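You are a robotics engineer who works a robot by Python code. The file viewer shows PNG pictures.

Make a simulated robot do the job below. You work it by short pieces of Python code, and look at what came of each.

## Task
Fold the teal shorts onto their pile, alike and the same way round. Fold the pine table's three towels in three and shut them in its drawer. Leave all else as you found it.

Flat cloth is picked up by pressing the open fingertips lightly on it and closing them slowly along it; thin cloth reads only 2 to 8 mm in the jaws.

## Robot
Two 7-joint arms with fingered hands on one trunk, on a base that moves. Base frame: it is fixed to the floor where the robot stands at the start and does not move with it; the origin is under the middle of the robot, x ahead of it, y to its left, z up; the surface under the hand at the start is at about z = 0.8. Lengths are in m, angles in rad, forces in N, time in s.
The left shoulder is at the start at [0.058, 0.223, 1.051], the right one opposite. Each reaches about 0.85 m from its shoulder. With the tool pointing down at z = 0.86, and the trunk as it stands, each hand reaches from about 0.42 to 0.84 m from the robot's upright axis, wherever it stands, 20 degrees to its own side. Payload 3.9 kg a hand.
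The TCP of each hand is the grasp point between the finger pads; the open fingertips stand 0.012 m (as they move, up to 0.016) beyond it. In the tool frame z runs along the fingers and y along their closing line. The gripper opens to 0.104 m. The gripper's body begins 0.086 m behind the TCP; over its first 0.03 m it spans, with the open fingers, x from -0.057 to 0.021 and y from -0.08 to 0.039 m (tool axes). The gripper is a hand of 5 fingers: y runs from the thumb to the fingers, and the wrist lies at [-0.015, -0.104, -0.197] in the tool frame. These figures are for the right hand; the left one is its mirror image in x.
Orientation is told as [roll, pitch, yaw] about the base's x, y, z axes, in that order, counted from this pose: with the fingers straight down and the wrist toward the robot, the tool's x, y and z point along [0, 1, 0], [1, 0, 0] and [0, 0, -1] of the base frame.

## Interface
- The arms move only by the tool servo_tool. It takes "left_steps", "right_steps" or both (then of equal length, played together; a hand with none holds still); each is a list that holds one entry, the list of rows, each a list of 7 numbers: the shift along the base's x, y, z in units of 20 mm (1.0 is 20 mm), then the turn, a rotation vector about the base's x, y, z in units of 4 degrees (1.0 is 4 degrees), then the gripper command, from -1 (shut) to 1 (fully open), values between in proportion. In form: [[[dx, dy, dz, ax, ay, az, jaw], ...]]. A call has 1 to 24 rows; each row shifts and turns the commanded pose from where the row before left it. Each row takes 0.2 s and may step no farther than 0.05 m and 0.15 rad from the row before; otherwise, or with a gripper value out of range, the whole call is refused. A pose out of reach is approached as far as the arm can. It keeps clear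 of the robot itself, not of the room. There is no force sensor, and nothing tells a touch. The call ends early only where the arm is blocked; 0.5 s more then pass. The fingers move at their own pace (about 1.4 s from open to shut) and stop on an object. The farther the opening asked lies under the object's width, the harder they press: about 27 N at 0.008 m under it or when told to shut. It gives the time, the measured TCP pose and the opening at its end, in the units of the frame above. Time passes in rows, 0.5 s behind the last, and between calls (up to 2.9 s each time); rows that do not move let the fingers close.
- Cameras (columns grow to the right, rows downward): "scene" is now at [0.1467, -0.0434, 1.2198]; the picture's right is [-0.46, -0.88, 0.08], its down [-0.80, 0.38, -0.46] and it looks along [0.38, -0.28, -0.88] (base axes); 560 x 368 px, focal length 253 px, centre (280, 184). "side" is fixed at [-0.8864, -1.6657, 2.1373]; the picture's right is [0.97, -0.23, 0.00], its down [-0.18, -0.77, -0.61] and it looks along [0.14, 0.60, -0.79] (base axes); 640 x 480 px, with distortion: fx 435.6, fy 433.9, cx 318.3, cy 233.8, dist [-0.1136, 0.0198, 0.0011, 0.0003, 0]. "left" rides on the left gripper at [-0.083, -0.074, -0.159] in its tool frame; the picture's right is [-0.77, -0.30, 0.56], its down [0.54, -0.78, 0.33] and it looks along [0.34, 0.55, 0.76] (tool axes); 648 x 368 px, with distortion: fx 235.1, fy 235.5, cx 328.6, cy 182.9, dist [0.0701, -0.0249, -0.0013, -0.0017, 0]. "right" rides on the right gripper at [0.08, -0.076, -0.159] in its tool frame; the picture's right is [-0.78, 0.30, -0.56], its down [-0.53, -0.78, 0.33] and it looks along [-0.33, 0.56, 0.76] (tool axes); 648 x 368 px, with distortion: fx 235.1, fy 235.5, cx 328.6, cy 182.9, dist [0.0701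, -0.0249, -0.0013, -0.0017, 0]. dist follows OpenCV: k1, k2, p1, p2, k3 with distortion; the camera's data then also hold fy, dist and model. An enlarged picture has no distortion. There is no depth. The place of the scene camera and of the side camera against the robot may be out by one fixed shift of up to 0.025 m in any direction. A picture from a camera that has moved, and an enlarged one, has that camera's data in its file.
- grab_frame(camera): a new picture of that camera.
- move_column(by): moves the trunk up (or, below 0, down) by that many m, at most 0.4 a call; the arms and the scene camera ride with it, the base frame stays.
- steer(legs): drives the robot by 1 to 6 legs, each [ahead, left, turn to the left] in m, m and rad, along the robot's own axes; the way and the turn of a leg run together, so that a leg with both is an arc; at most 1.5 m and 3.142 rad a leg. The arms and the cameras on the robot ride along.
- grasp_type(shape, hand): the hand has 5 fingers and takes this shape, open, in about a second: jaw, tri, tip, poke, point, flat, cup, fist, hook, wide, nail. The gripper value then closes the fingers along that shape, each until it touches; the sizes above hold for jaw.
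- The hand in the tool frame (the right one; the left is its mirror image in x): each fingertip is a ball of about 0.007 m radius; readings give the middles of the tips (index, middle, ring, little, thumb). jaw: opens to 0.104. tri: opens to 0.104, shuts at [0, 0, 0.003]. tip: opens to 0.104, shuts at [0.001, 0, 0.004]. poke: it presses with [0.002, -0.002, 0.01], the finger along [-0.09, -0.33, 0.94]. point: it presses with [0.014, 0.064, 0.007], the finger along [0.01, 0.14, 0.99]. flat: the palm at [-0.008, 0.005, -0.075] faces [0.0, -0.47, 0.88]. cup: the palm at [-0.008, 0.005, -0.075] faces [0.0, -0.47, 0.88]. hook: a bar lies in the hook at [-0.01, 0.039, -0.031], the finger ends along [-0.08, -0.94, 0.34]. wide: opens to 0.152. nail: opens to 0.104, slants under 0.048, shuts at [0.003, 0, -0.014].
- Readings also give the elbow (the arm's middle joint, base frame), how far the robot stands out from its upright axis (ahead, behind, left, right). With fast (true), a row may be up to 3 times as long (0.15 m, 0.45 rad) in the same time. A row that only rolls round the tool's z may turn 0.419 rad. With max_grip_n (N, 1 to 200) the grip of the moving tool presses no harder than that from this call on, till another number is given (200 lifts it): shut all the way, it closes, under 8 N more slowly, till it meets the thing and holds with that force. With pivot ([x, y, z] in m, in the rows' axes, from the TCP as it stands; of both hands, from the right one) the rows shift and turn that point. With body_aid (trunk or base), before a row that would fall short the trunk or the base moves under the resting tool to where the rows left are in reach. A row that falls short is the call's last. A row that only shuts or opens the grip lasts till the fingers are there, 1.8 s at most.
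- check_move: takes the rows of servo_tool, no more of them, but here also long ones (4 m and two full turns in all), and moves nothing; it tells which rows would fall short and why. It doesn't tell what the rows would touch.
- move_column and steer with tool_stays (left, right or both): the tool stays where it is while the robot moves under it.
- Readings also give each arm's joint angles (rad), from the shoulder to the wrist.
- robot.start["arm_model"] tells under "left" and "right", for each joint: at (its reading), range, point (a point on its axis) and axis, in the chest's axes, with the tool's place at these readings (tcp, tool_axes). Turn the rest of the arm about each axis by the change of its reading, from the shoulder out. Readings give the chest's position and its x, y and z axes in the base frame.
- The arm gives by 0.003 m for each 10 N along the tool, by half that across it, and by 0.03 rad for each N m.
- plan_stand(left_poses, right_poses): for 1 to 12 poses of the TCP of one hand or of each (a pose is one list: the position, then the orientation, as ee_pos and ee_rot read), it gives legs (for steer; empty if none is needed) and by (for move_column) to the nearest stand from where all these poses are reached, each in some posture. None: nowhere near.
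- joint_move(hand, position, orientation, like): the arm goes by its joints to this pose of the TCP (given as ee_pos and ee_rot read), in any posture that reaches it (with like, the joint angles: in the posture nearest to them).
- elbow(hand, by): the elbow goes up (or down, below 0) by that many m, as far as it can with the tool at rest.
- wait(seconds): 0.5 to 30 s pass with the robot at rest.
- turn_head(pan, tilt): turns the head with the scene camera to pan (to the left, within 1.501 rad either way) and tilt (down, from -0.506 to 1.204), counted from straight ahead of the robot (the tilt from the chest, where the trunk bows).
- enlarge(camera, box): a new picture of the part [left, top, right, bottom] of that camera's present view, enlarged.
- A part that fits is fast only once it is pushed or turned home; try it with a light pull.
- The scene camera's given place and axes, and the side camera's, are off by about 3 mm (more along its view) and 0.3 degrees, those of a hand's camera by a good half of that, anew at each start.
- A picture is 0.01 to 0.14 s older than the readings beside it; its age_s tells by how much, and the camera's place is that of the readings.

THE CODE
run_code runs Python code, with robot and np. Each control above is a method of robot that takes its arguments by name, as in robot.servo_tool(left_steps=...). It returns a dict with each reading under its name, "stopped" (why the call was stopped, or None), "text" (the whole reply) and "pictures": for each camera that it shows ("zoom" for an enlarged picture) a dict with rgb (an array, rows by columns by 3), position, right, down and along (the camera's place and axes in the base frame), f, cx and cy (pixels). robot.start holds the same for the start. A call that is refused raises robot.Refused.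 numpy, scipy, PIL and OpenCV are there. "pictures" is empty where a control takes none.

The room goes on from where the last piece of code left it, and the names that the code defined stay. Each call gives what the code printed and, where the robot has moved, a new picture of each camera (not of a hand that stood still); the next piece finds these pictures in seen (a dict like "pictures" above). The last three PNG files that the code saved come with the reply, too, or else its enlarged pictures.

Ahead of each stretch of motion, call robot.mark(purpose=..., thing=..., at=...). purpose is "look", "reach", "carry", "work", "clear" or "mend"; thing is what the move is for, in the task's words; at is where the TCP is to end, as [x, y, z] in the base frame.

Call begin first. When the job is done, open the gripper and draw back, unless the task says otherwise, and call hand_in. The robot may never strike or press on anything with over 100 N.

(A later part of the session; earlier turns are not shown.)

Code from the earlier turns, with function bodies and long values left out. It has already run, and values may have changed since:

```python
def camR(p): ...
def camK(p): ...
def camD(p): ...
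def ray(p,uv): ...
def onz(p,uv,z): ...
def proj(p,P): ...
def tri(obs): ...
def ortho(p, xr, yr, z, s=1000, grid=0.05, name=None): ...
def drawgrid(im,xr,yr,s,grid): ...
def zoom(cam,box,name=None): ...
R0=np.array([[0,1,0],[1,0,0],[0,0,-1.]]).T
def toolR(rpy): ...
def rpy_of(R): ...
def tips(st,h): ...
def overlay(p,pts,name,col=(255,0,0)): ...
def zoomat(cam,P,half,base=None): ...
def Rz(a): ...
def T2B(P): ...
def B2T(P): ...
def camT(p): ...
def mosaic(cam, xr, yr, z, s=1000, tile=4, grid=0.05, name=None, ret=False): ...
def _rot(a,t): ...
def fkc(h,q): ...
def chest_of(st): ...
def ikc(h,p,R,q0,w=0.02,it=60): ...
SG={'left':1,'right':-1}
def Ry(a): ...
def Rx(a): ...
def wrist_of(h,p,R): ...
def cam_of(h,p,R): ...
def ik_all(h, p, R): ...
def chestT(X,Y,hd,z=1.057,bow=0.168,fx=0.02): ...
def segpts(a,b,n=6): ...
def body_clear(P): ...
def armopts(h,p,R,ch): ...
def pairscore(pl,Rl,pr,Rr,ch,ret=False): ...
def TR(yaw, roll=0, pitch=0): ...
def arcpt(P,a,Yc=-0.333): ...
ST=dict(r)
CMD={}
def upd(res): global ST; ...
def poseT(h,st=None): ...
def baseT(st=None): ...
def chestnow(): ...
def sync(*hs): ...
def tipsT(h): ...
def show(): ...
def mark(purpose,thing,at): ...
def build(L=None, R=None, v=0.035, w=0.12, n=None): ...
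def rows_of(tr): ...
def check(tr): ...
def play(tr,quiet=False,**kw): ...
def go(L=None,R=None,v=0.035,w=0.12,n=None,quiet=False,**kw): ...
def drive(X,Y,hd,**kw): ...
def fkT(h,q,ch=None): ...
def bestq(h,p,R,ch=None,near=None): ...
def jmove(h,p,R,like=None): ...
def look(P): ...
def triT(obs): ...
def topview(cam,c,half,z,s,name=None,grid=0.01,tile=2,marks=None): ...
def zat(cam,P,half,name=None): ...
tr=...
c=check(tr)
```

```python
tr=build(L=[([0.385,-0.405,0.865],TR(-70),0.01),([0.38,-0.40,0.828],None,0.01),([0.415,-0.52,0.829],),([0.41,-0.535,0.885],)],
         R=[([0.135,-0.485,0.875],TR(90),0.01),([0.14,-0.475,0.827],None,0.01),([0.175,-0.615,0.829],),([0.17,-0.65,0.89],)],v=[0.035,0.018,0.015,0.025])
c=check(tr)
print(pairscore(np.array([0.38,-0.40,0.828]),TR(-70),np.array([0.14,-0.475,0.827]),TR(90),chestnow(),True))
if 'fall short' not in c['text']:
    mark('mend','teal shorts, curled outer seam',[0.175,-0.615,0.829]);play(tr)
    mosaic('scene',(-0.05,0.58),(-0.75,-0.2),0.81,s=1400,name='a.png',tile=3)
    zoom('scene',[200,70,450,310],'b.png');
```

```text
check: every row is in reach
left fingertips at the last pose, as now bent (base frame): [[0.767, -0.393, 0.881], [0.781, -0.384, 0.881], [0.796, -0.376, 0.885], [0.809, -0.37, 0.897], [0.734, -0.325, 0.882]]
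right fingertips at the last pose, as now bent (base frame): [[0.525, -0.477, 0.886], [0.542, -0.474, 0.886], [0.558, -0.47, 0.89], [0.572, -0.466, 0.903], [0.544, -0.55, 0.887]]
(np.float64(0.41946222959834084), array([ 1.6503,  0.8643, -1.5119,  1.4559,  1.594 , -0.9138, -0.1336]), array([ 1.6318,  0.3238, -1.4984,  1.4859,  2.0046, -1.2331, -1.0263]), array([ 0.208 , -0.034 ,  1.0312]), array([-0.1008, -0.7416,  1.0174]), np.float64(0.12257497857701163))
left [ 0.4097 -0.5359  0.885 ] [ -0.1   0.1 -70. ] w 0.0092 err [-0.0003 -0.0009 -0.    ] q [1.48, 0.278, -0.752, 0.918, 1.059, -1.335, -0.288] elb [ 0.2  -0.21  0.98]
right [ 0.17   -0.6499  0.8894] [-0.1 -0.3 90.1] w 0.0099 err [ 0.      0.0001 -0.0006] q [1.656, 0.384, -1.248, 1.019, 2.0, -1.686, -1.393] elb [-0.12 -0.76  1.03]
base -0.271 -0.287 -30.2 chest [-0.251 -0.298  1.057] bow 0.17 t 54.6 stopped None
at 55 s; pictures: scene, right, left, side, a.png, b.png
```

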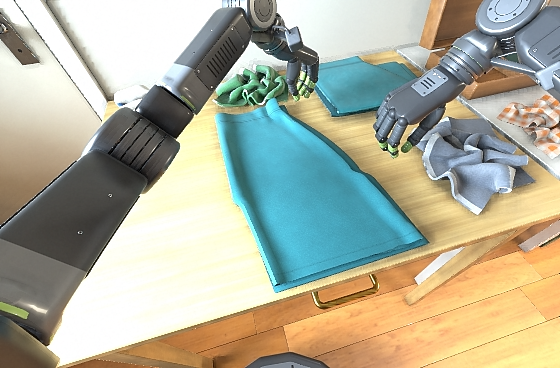

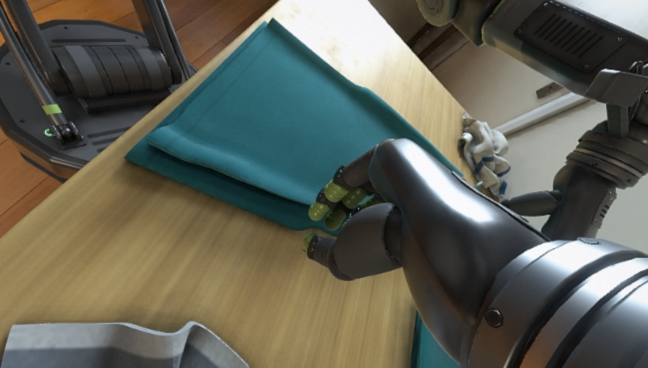

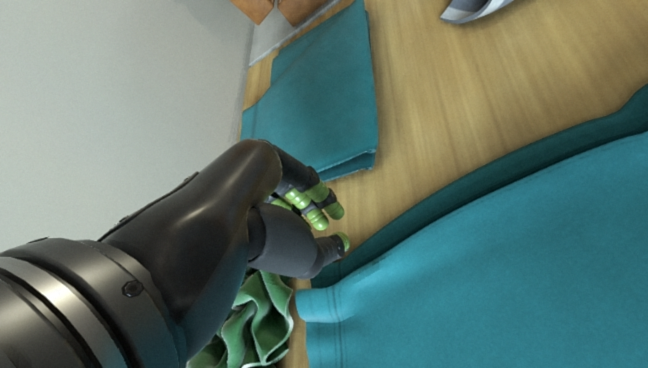

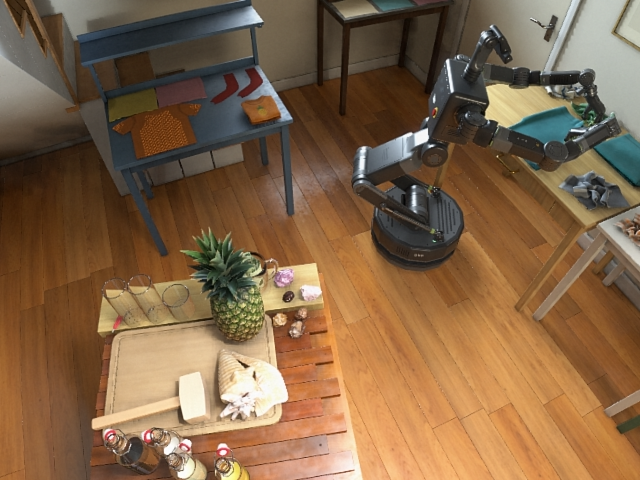

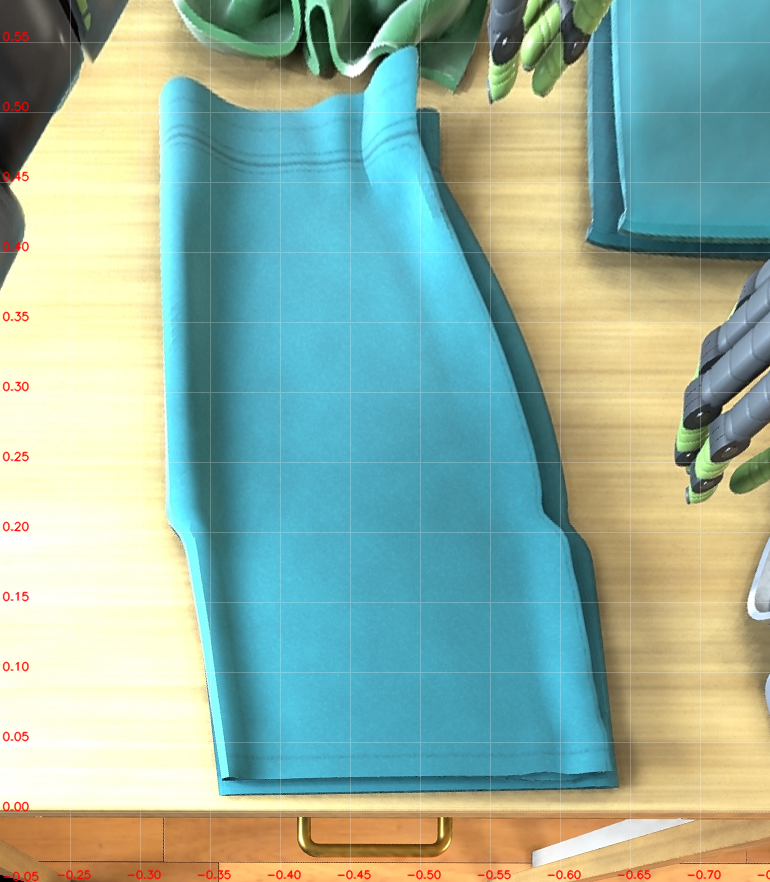

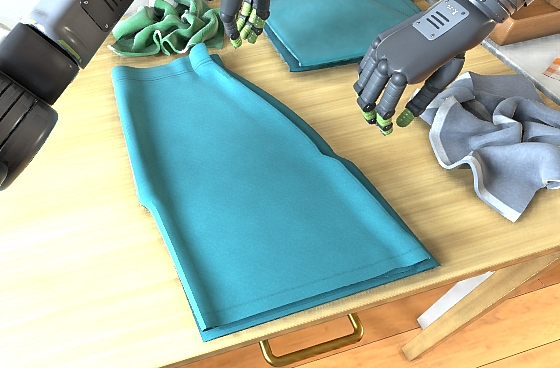

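```python
def TRh(h,yaw=0,out=0,fwd=0):
    # out: wrist leans outward about the closing line; fwd: fingertips point ahead (about tool x)
    return Rz(np.radians(yaw))@Ry(-np.radians(fwd))@Rx(-SG[h]*np.radians(out))@R0
print(TRh('right',0,10,30)[:,2],TRh('left',0,10,0)[:,2])
for z in (1.057,1.157):
  for X,Y,hd in ((-0.16,-0.66,0),(-0.16,-0.66,-5),(-0.19,-0.70,0),(-0.14,-0.64,-5)):
    ch=chestT(X,Y,np.radians(hd),z);o=[]
    for (x,zz,f,dy) in ((0.22,0.812,0,0),(0.25,1.08,25,-0.03),(0.645,1.09,35,-0.31),(0.52,0.97,35,-0.31),(0.41,0.86,40,-0.31)):
        o.append(round(pairscore(np.array([x,-0.36+dy,zz]),TRh('left',-5,10,f),np.array([x,-0.58+dy,zz]),TRh('right',5,10,f),ch),2))
    print(z,X,Y,hd,o)
zoom('left',[270,240,410,360],'a.png');zoom('side',[520,110,640,320],'b.png');
zs=zoom('side',[480,220,600,340],'c.png')
```

```text
[ 0.4924  0.1736 -0.8529] [ 0.     -0.1736 -0.9848]
1.057 -0.16 -0.66 0 [np.float64(0.11), np.float64(0.06), np.float64(0.21), np.float64(0.21), np.float64(0.22)]
1.057 -0.16 -0.66 -5 [np.float64(0.06), np.float64(0.06), np.float64(0.21), np.float64(0.21), np.float64(0.22)]
1.057 -0.19 -0.7 0 [np.float64(0.14), np.float64(0.19), np.float64(0.21), np.float64(0.21), np.float64(0.22)]
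1.057 -0.14 -0.64 -5 [-1, -1, np.float64(0.21), np.float64(0.21), np.float64(0.22)]
1.157 -0.16 -0.66 0 [np.float64(0.14), -1, np.float64(0.21), np.float64(0.21), np.float64(0.22)]
1.157 -0.16 -0.66 -5 [np.float64(0.14), -1, np.float64(0.21), np.float64(0.21), np.float64(0.22)]
1.157 -0.19 -0.7 0 [np.float64(0.14), np.float64(0.11), np.float64(0.21), np.float64(0.21), np.float64(0.22)]
1.157 -0.14 -0.64 -5 [np.float64(0.11), -1, np.float64(0.21), np.float64(0.21), np.float64(0.22)]
at 55 s; pictures: a.png, b.png, c.png
```

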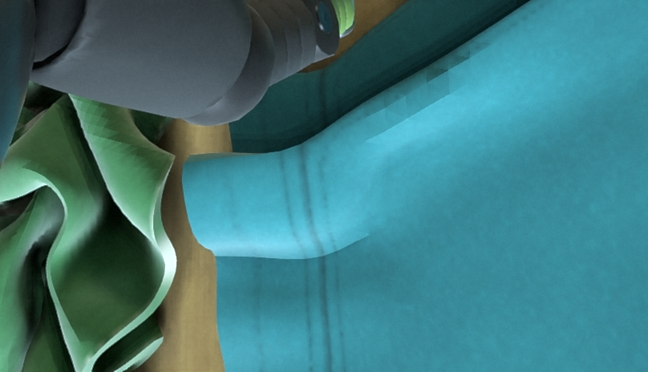

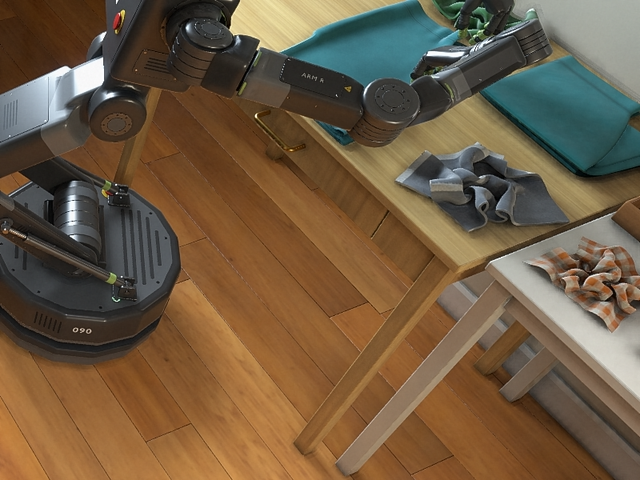

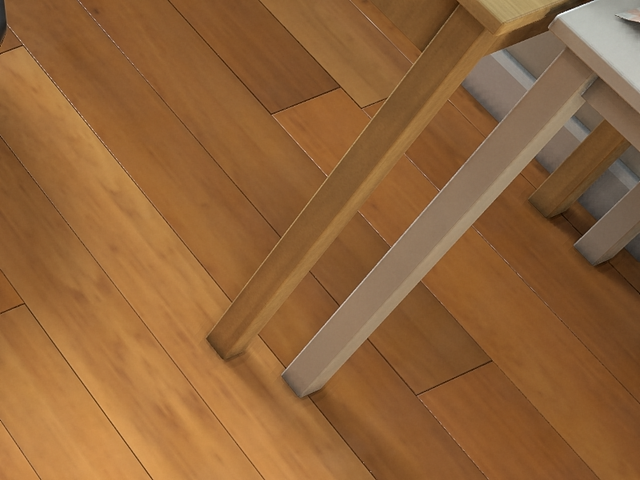

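```python
print([B2T(onz(zs,uv,0.0)).round(3) for uv in [(207,340),(225,360),(245,350),(281,375),(302,398)]])
for X,Y,hd in ((-0.2,-0.64,0),(-0.2,-0.66,0),(-0.21,-0.66,0)):
    ch=chestT(X,Y,np.radians(hd),1.057);o=[]
    for (x,zz,f,dy) in ((0.22,0.812,0,0),(0.32,1.08,20,-0.05),(0.645,1.09,35,-0.31),(0.52,0.97,35,-0.31),(0.41,0.86,40,-0.31)):
        s=pairscore(np.array([x,-0.36+dy,zz]),TRh('left',-5,10,f),np.array([x,-0.58+dy,zz]),TRh('right',5,10,f),ch,True)
        o.append(-1 if s==-1 else (round(float(s[0]),2),round(float(s[1][3]),2),round(float(s[2][3]),2)))
    print(X,Y,hd,o)
mark('reach','teal shorts, cross-fold line',[0.22,-0.58,0.87])
drive(-0.20,-0.66,0)
look([0.3,-0.62,0.8])
```

```text
[array([ 0.02 , -0.928,  0.   ]), array([ 0.023, -0.964,  0.   ]), array([ 0.06 , -0.962,  0.   ]), array([ 0.081, -1.014,  0.   ]), array([ 0.084, -1.054,  0.   ])]
-0.2 -0.64 0 [(0.14, 2.32, 2.1), (0.18, 2.07, 1.94), -1, (0.21, 1.4, 1.54), (0.22, 1.83, 1.97)]
-0.2 -0.66 0 [(0.14, 2.28, 2.05), (0.18, 2.05, 1.91), -1, (0.21, 1.44, 1.55), (0.22, 1.87, 1.99)]
-0.21 -0.66 0 [(0.14, 2.25, 2.02), (0.18, 2.02, 1.87), -1, (0.21, 1.39, 1.5), (0.22, 1.83, 1.95)]
left [ 0.514  -0.5329  0.8847] [ -0.1   0.2 -39.7] w 0.0092 err [0. 0. 0.] q [1.48, 0.276, -0.752, 0.918, 1.059, -1.335, -0.288] elb [ 0.17 -0.36  0.98]
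right [ 0.3649 -0.7521  0.8896] [ -0.1  -0.3 120.4] w 0.0099 err [0. 0. 0.] q [1.656, 0.382, -1.248, 1.018, 2.0, -1.688, -1.393] elb [ 0.17 -0.99  1.03]
base -0.201 -0.66 0.6 chest [-0.176 -0.661  1.057] bow 0.17 t 57.4 stopped None
at 58 s; pictures: scene, right, left, side
```

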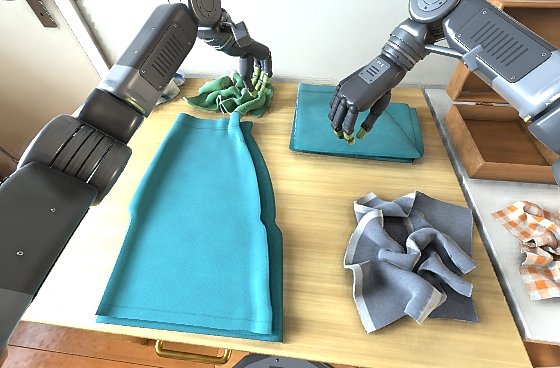

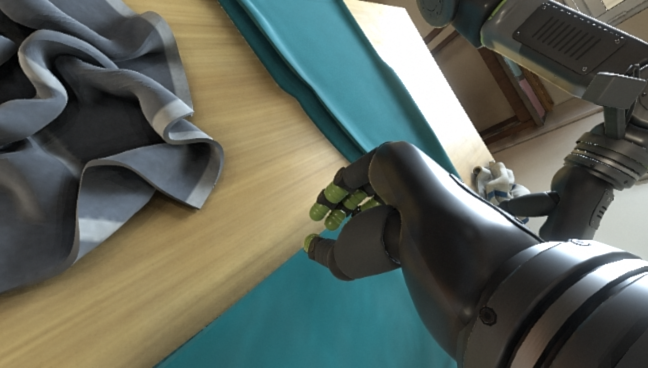

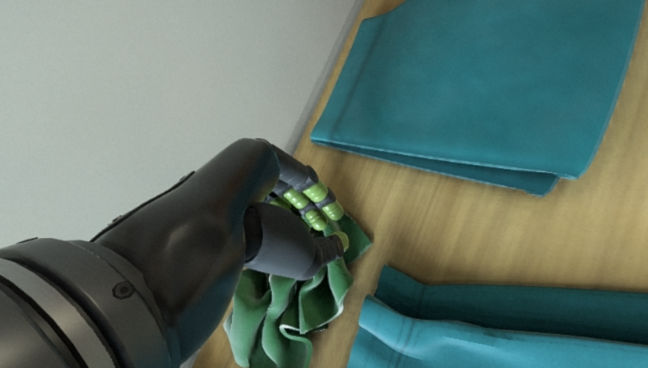

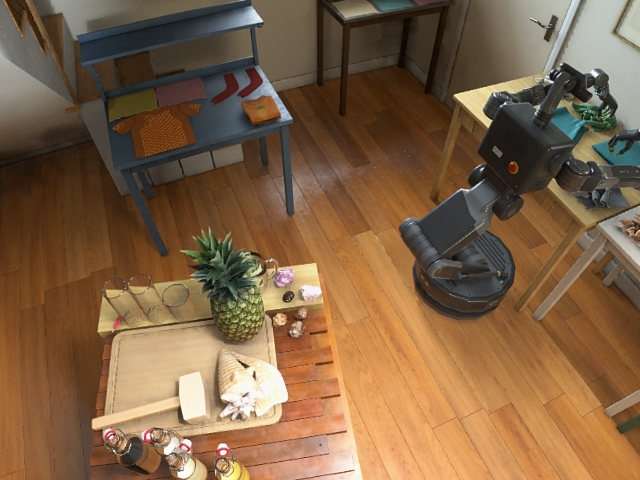

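```python
S4=dict(seen)
print('near-left',triT([(S4['left'],(578,178)),(S4['scene'],(290,149))]))
print('far-left',triT([(S4['left'],(311,137)),(S4['scene'],(298,83))]))
mosaic('scene',(-0.05,0.75),(-1.0,-0.25),0.808,s=1300,name='a.png',tile=3)
mosaic('left',(0.33,0.75),(-1.0,-0.55),0.83,s=1800,name='b.png',tile=2)
zoom('left',[480,120,620,220],'c.png');
```

```text
near-left (array([ 0.3876, -0.6238,  0.8345]), [array([1.8, 9.4]), array([ 2.4, -1.2])])
far-left (array([ 0.6234, -0.6186,  0.851 ]), [array([-0.6, -1.1]), array([-0.4,  0.5])])
at 58 s; pictures: a.png, b.png, c.png
```

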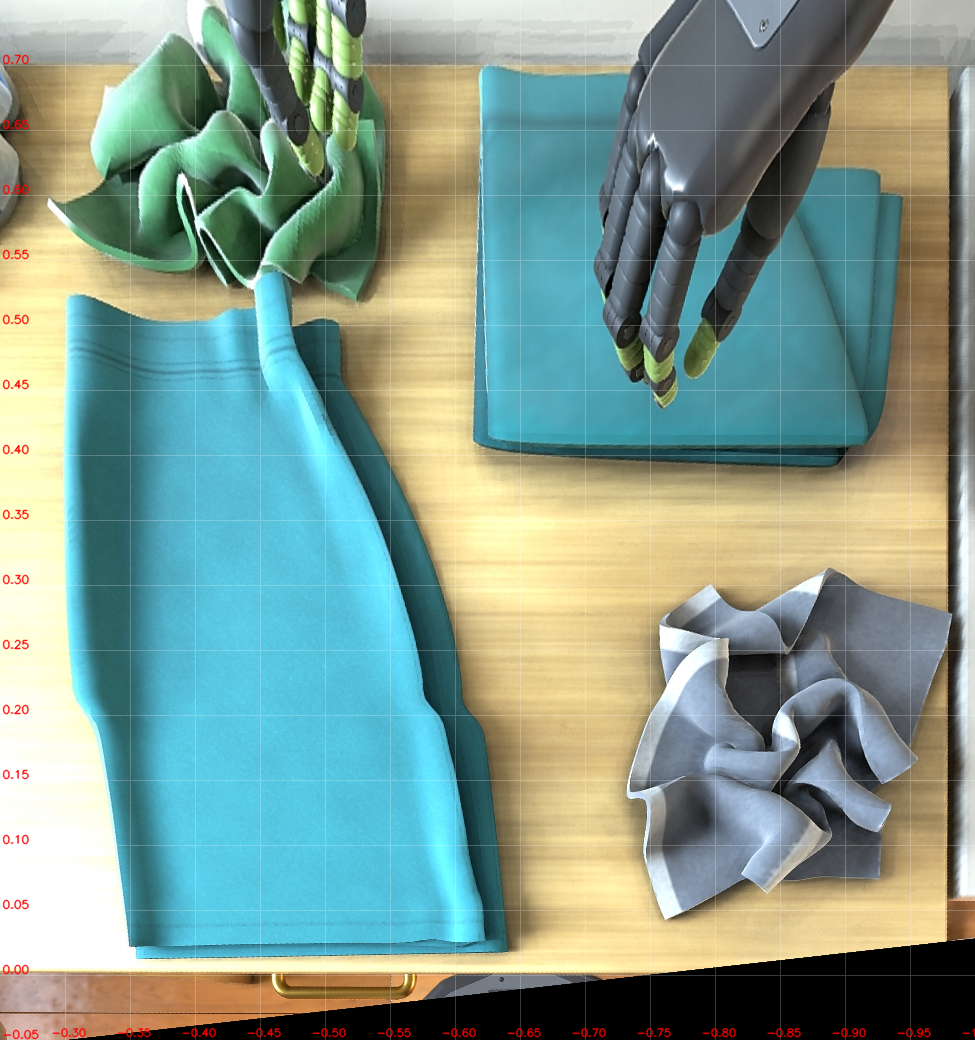

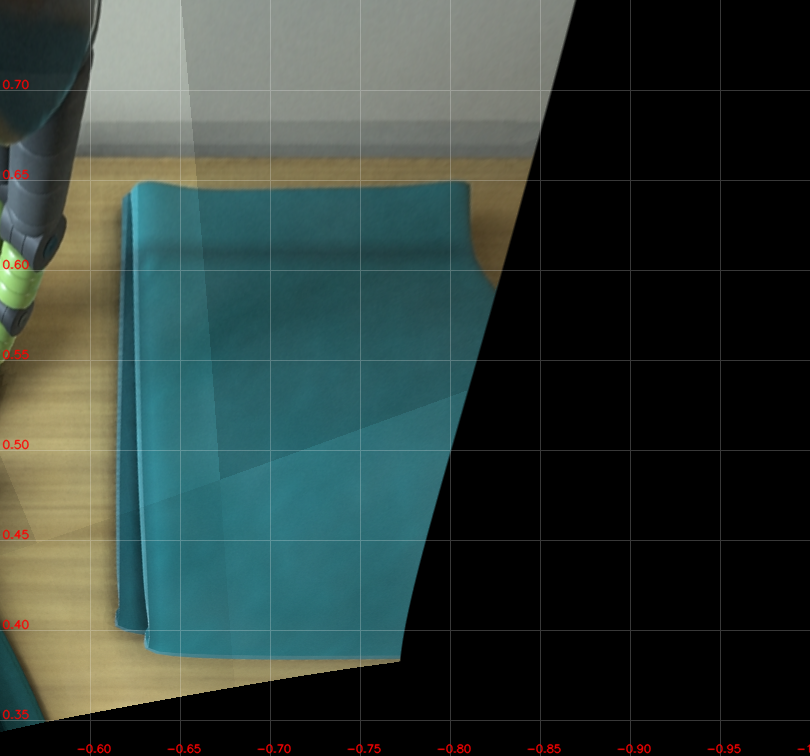

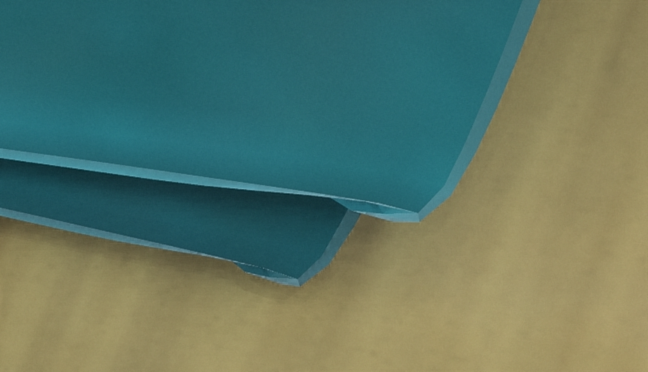

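```python
zoom('left',[335,250,500,365],'a.png');zoom('scene',[200,95,280,150],'b.png');zat('side',[0.47,-0.47,0.82],30,'c.png');
```

```text
at 58 s; pictures: a.png, b.png, c.png
```

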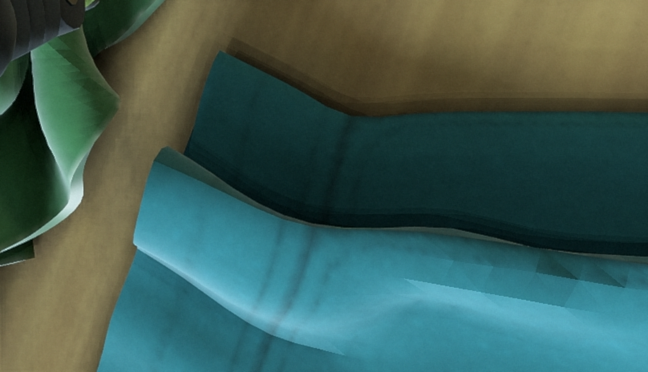

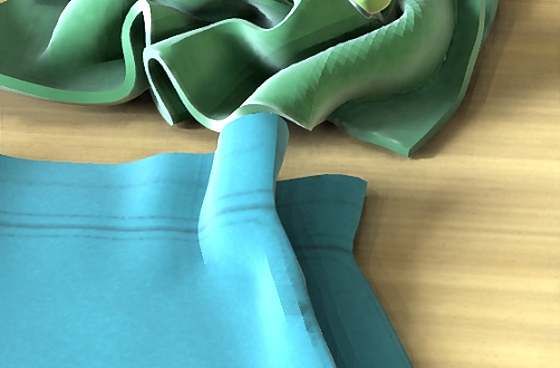

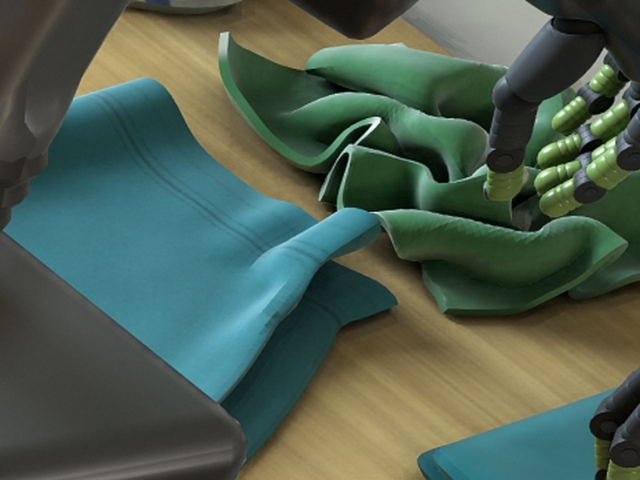

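```python
tr=build(L=[([0.465,-0.425,0.875],TR(-45),0.008),([0.465,-0.42,0.8235],),([0.465,-0.515,0.8235],),([0.43,-0.51,0.875],TR(-35))],
         R=[([0.33,-0.745,0.905],TR(90),0.03),([0.31,-0.74,0.91],TR(65),0.05),([0.275,-0.72,0.91],TR(30),0.08),([0.26,-0.71,0.90],TR(15),0.09)],v=[0.03,0.018,0.014,0.025])
c=check(tr)
if 'fall short' not in c['text']:
    mark('mend','teal shorts, kinked waist corner',[0.465,-0.515,0.8235]);play(tr)
    zat('side',[0.47,-0.47,0.82],40,'a.png');zat('left',[0.47,-0.47,0.82],90,'b.png')
```

```text
check: every row is in reach
left fingertips at the last pose, as now bent (base frame): [[0.777, -0.338, 0.871], [0.784, -0.323, 0.871], [0.792, -0.308, 0.875], [0.799, -0.295, 0.887], [0.757, -0.323, 0.872]]
right fingertips at the last pose, as now bent (base frame): [[0.645, -0.545, 0.896], [0.652, -0.561, 0.896], [0.66, -0.576, 0.9], [0.667, -0.589, 0.912], [0.625, -0.561, 0.897]]
left [ 0.4294 -0.5094  0.8747] [ -0.   -0.3 -34.9] w 0.0079 err [-0.0006  0.0006 -0.0003] q [1.267, 0.506, -0.707, 1.491, 1.012, -1.443, 0.035] elb [ 0.13 -0.29  0.93]
right [ 0.2603 -0.7097  0.9002] [ 0.2 -0.1 15.1] w 0.0914 err [0.0003 0.0003 0.0002] q [1.785, 0.606, -1.449, 2.168, 1.061, -1.494, 1.304] elb [ 0.14 -1.05  1.07]
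base -0.201 -0.66 0.6 chest [-0.177 -0.661  1.056] bow 0.17 t 62.7 stopped None
at 63 s; pictures: scene, right, left, side, a.png, b.png
```

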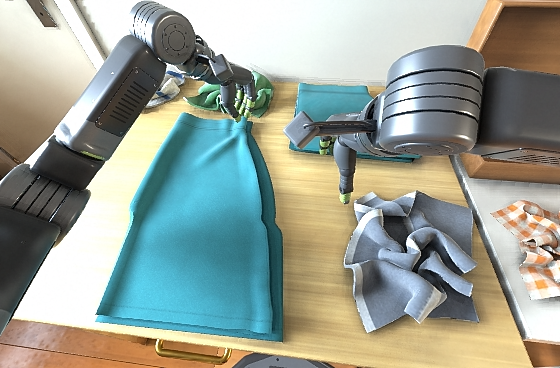

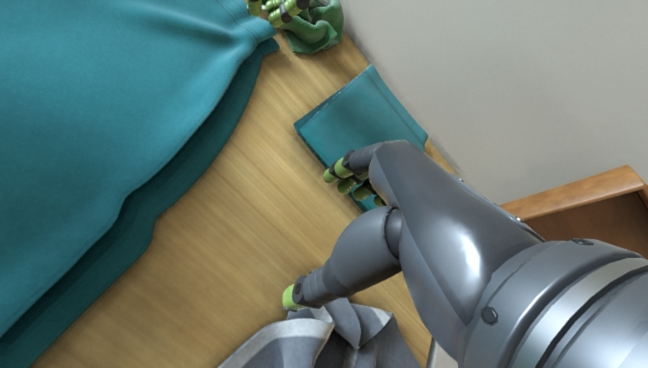

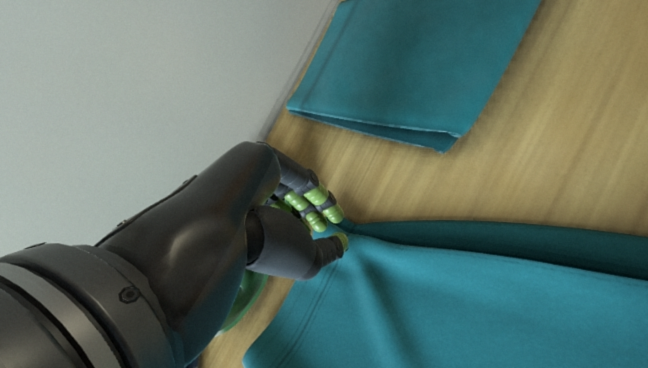

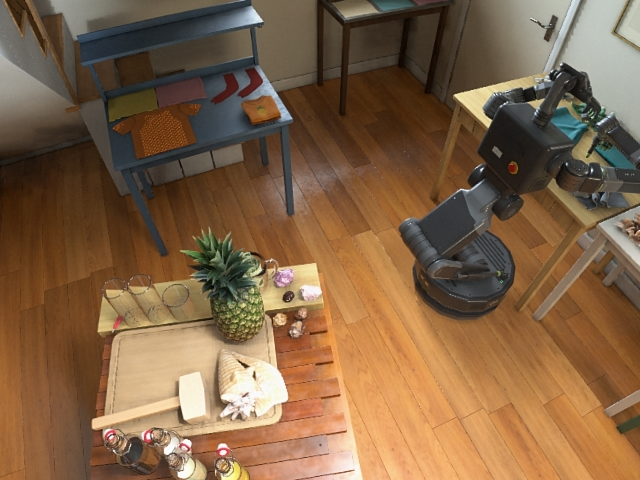

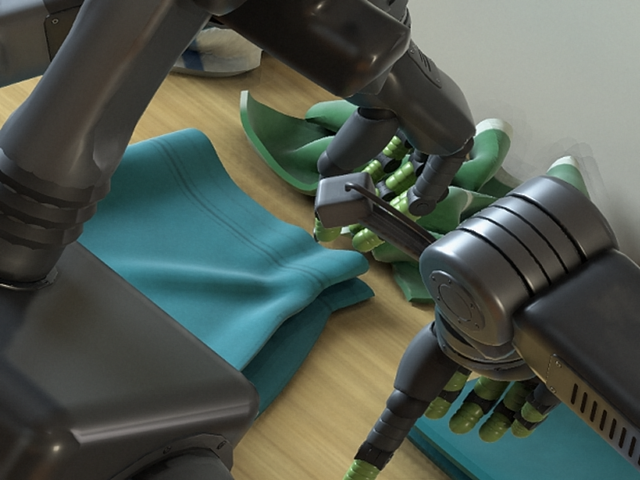

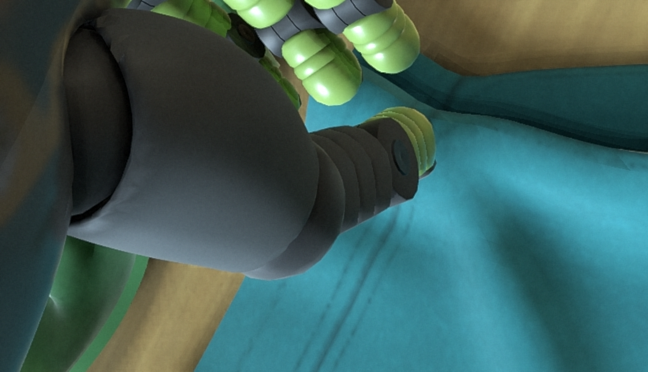

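```python
RL=TRh('left',-5,5,0);RR=TRh('right',5,5,0)
tr=build(L=[([0.26,-0.37,0.885],TRh('left',-12,5,0),0.08),([0.223,-0.352,0.85],RL,0.085),([0.223,-0.352,0.812],)],
         R=[([0.232,-0.61,0.88],RR,0.085),([0.223,-0.575,0.85],RR,0.085),([0.223,-0.575,0.8115],)],v=[0.035,0.02,0.009])
c=check(tr)
if 'fall short' not in c['text']:
    mark('reach','teal shorts, cross-fold line',[0.223,-0.575,0.812]);play(tr)
    print(tipsT('left'));print(tipsT('right'))
    zat('left',[0.223,-0.352,0.81],110,'a.png');zat('right',[0.223,-0.575,0.81],110,'b.png')
```

```text
check: every row is in reach
left fingertips at the last pose, as now bent (base frame): [[0.548, -0.214, 0.809], [0.548, -0.197, 0.807], [0.546, -0.18, 0.81], [0.547, -0.164, 0.821], [0.525, -0.21, 0.809]]
right fingertips at the last pose, as now bent (base frame): [[0.624, -0.41, 0.808], [0.629, -0.426, 0.807], [0.634, -0.442, 0.809], [0.635, -0.458, 0.823], [0.525, -0.443, 0.809]]
left [ 0.2223 -0.3512  0.8157] [-5.2 -0.7 -4.9] w 0.0851 err [-0.0007  0.0008  0.0037] q [0.283, 1.337, -0.154, 2.309, 1.012, -1.14, 0.752] elb [-0.11 -0.12  0.97]
right [ 0.222  -0.5744  0.8144] [ 4.8 -0.1  5.1] w 0.0848 err [-0.001   0.0006  0.0029] q [1.639, 0.15, -1.621, 1.997, 0.805, -1.607, 1.787] elb [ 0.19 -0.91  1.02]
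base -0.201 -0.66 0.6 chest [-0.18  -0.66   1.057] bow 0.166 t 65.9 stopped None
[[ 0.2705 -0.3614  0.8126]
 [ 0.272  -0.3451  0.8116]
 [ 0.275  -0.3293  0.8139]
 [ 0.2737 -0.3125  0.8256]
 [ 0.1716 -0.3475  0.8122]]
[[ 0.2704 -0.563   0.8106]
 [ 0.2726 -0.5808  0.8099]
 [ 0.2752 -0.5959  0.8122]
 [ 0.2737 -0.6132  0.8259]
 [ 0.1729 -0.5788  0.8117]]
at 66 s; pictures: scene, right, left, side, a.png, b.png
```

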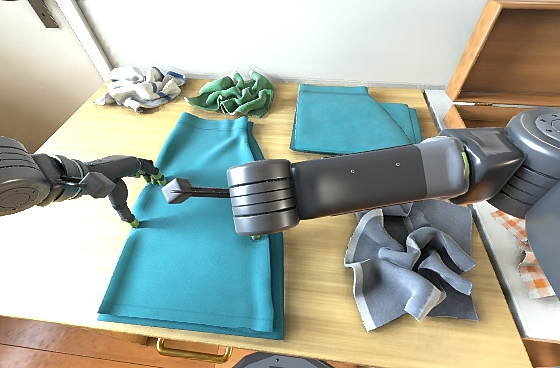

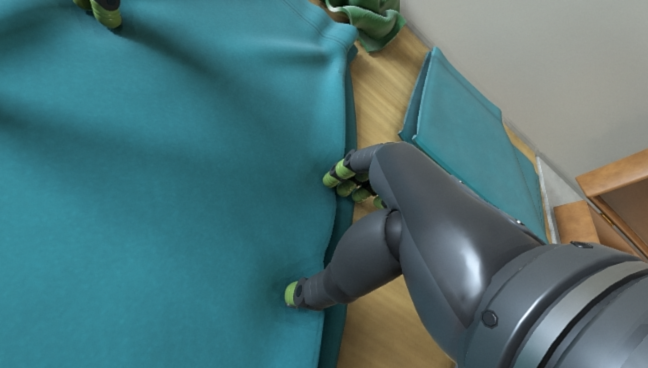

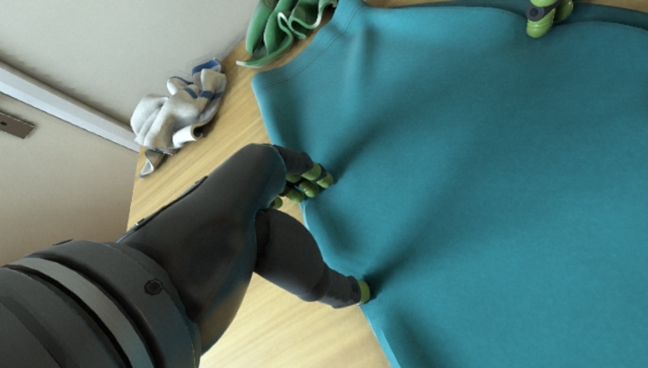

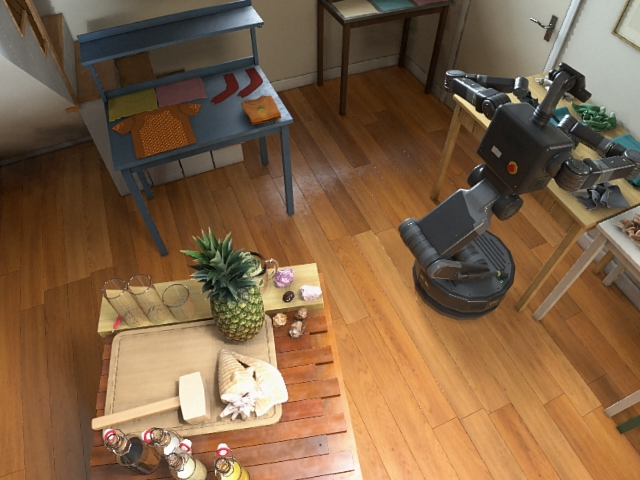

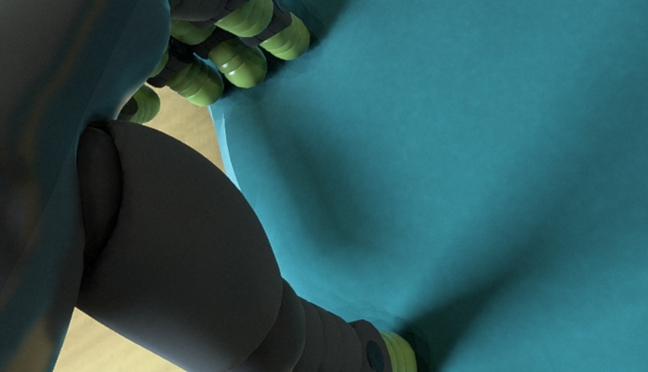

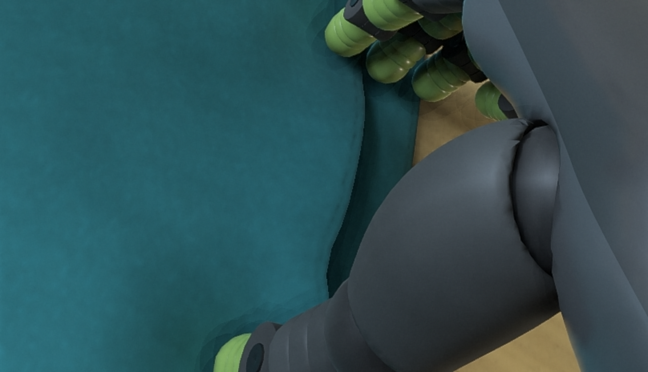

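```python
mark('reach','teal shorts, cross-fold line',[0.223,-0.575,0.812])
go(L=[([0.223,-0.352,0.8125],None,0.0)],R=[([0.223,-0.575,0.8115],None,0.0)],n=16)
print(ST['left_fingertips'],ST['right_fingertips'])
zat('left',[0.223,-0.352,0.81],110,'a.png');zat('right',[0.223,-0.575,0.81],110,'b.png');zoom('scene',[100,130,320,340],'c.png');
```

```text
left [ 0.2239 -0.3512  0.8161] [-4.9 -0.8 -5. ] w 0.0143 err [0.0009 0.0008 0.0036] q [0.298, 1.33, -0.162, 2.307, 1.009, -1.15, 0.749] elb [-0.11 -0.12  0.97]
right [ 0.2226 -0.5736  0.8146] [ 4.9 -0.2  5.2] w 0.0149 err [-0.0004  0.0014  0.0031] q [1.641, 0.15, -1.62, 1.997, 0.803, -1.606, 1.787] elb [ 0.19 -0.91  1.02]
base -0.201 -0.66 0.6 chest [-0.179 -0.66   1.057] bow 0.167 t 72.7 stopped None
[[-0.0056, 0.0153, 0.0045], [0.0106, 0.016, 0.0028], [0.0285, 0.0119, 0.0016], [0.0416, 0.0126, -0.0114], [-0.0015, -0.0036, -0.0007]] [[0.0062, 0.0167, 0.0043], [-0.0104, 0.0153, 0.0035], [-0.0273, 0.0127, 0.0006], [-0.0427, 0.0129, -0.0126], [0.0031, -0.0029, -0.0013]]
at 73 s; pictures: scene, right, left, side, a.png, b.png, c.png
```

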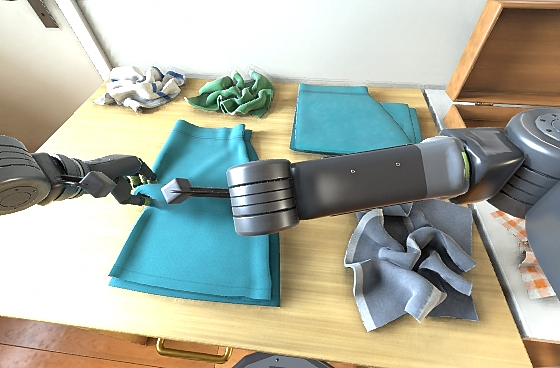

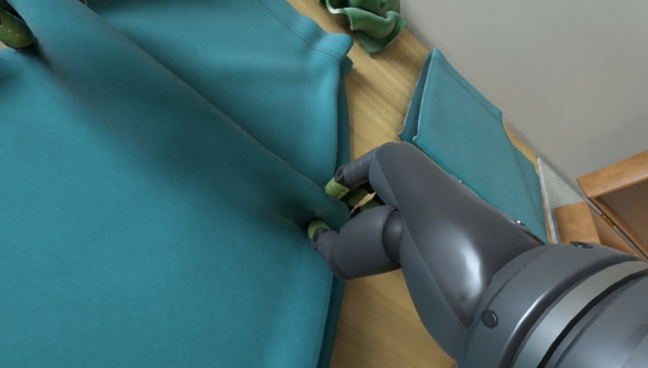

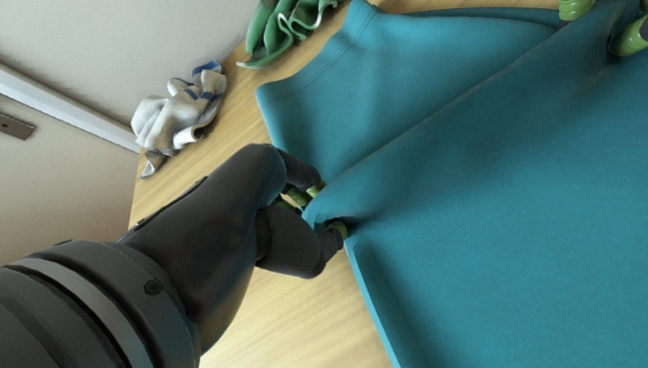

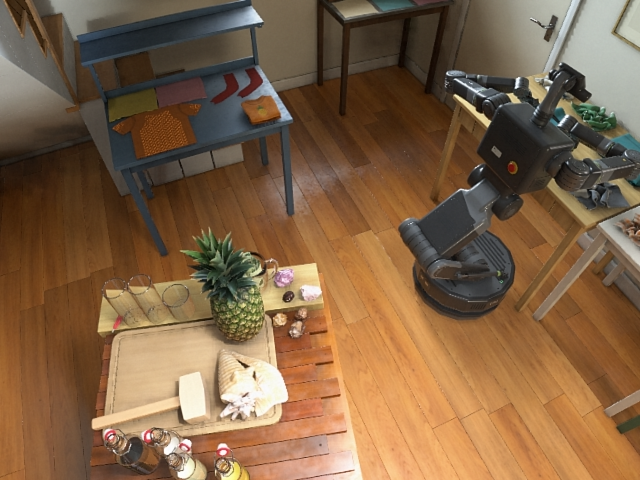

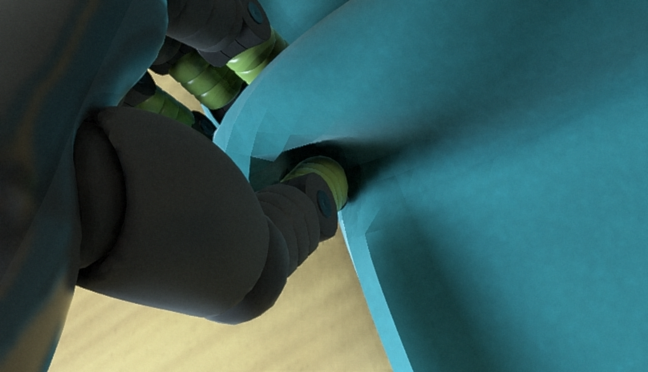

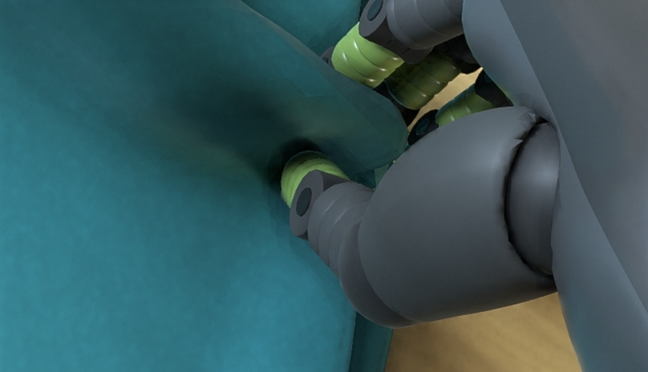

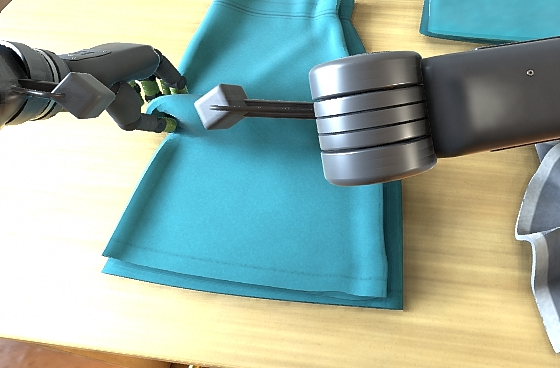

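```python
def both(x,dy,z,f,yl=-0.351,yr=-0.576,out=5):
    return ([x,yl+dy,z],TRh('left',-5,out,f)),([x,yr+dy,z],TRh('right',5,out,f))
wp=[both(0.245,0,0.92,3),both(0.32,-0.04,1.05,14),both(0.44,-0.303,1.095,25)]
tr=build(L=[a for a,b in wp],R=[b for a,b in wp],v=[0.018,0.025,0.03])
c=check(tr)
if 'fall short' not in c['text']:
    mark('carry','teal shorts',wp[-1][1][0]);play(tr)
    zoom('side',[520,60,640,200],'a.png');
```

```text
check: every row is in reach
left fingertips at the last pose, as now bent (base frame): [[0.819, -0.473, 1.098], [0.819, -0.456, 1.098], [0.813, -0.439, 1.097], [0.808, -0.425, 1.108], [0.8, -0.47, 1.094]]
right fingertips at the last pose, as now bent (base frame): [[0.857, -0.68, 1.099], [0.862, -0.697, 1.099], [0.863, -0.713, 1.098], [0.863, -0.731, 1.109], [0.839, -0.689, 1.095]]
left [ 0.4398 -0.6534  1.0949] [ -5.1 -25.5  -4.9] w 0.0073 err [-0.0002  0.0006 -0.0001] q [1.642, 0.199, -0.846, 1.585, 0.52, -1.585, 0.857] elb [ 0.18 -0.39  1.03]
right [ 0.44   -0.8781  1.0953] [  5.  -25.1   5.4] w 0.0102 err [-0.      0.0009  0.0003] q [1.885, 0.883, -1.199, 1.717, 1.058, -1.175, 0.789] elb [ 0.08 -1.12  1.09]
base -0.201 -0.66 0.6 chest [-0.177 -0.661  1.058] bow 0.168 t 78.0 stopped None
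at 78 s; pictures: scene, right, left, side, a.png
```

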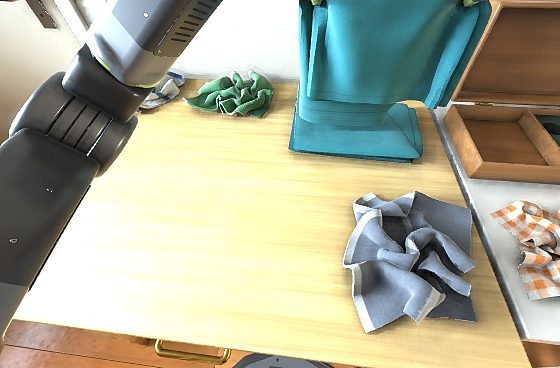

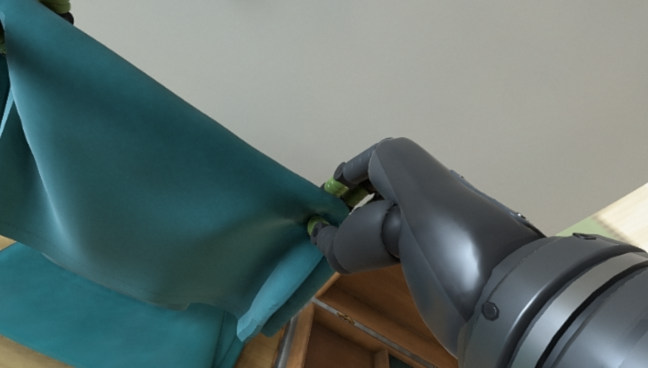

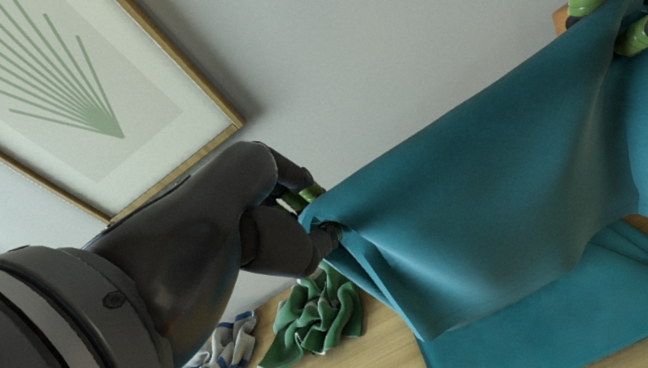

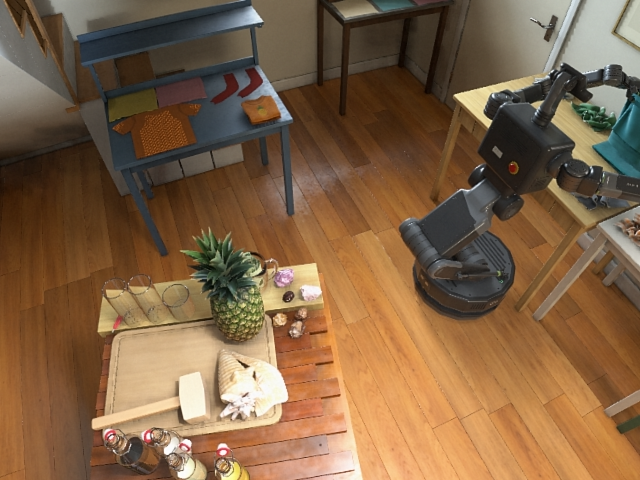

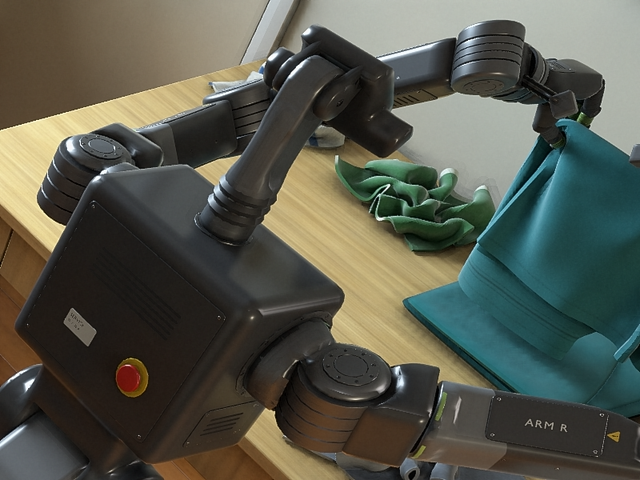

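```python
mark('look','teal shorts',CMD['right'][0])
look([0.48,-0.76,0.88])
S5={c:robot.grab_frame(camera=c)['pictures'][c] for c in ['scene','side']}
za=zoom('scene',[170,60,430,260],'a.png');zb=zoom('side',[580,90,640,185],'b.png');
```

```text
at 80 s; pictures: scene, side, a.png, b.png
```

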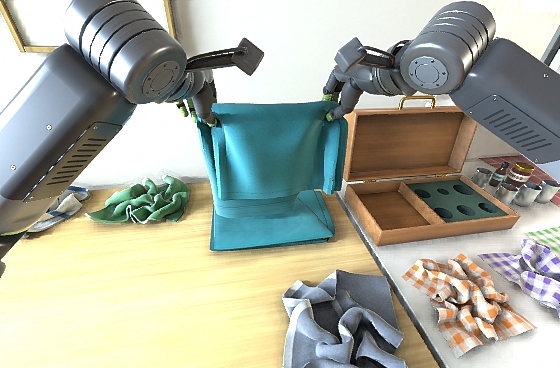

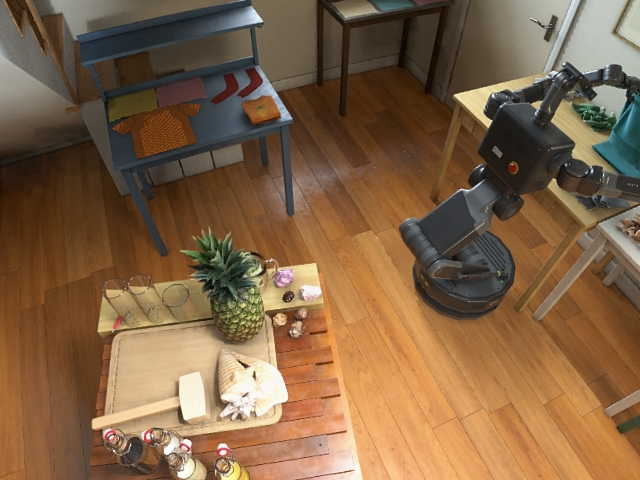

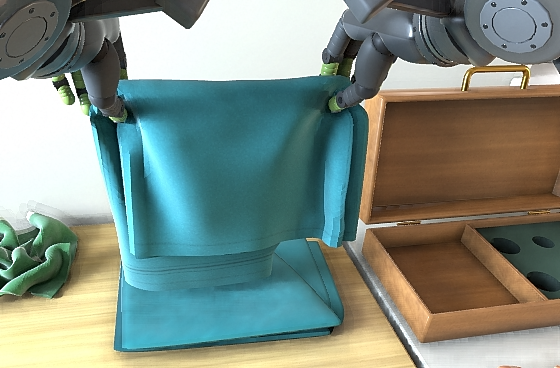

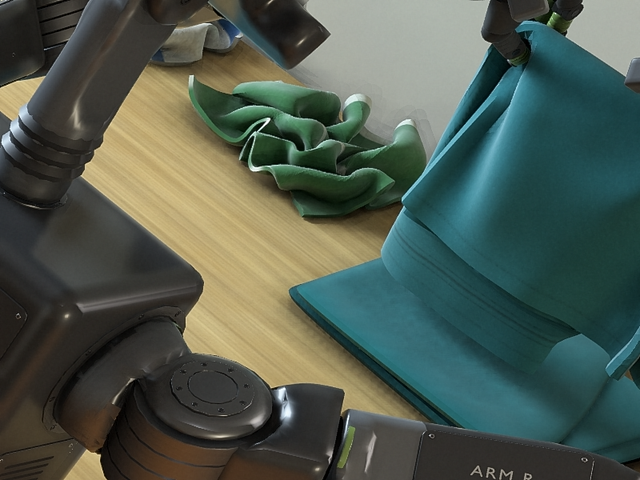

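```python
print('waist right',triT([(za,(271,278)),(zb,(532,373))]))
print('waist left',triT([(za,(124,280)),(zb,(381,255))]))
print('hem left',triT([(za,(133,254)),(zb,(403,200))]))
print('hem right',triT([(za,(334,247)),(zb,(617,380))]))
for X in (-0.2,-0.17,-0.15):
    ch=chestT(X,-0.665,0,1.057)
    for (x,zz,f) in ((0.62,1.09,35),(0.64,1.09,40),(0.60,1.05,35)):
        (pl,Rl),(pr,Rr)=both(x,-0.303,zz,f)
        s=pairscore(np.array(pl),Rl,np.array(pr),Rr,ch,True)
        print(X,x,-1 if s==-1 else (round(float(s[0]),2),round(float(s[1][3]),2),round(float(s[2][3]),2)))
print(ST['stands out'])
```

```text
waist right (array([ 0.4617, -0.8255,  0.8533]), [array([-0. ,  0.2]), array([ 0.2, -0.1])])
waist left (array([ 0.5078, -0.6252,  0.8307]), [array([-0.9,  3.5]), array([ 5.4, -2.5])])
hem left (array([ 0.4233, -0.6497,  0.9409]), [array([-0.3,  2.1]), array([ 2.6, -1.6])])
hem right (array([ 0.4334, -0.8964,  0.9169]), [array([-0.1,  1.7]), array([ 2.4, -1.6])])
-0.2 0.62 (0.09, 0.68, 0.88)
-0.2 0.64 (0.09, 0.58, 0.81)
-0.2 0.6 (0.09, 0.93, 1.09)
-0.17 0.62 (0.09, 0.94, 1.1)
-0.17 0.64 (0.09, 0.88, 1.05)
-0.17 0.6 (0.09, 1.14, 1.28)
-0.15 0.62 (0.09, 1.08, 1.23)
-0.15 0.64 (0.09, 1.03, 1.18)
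-0.15 0.6 (0.09, 1.25, 1.39)
[0.68, 0.42, 0.34, 0.54]
at 80 s; pictures: none, as the robot has not moved
```

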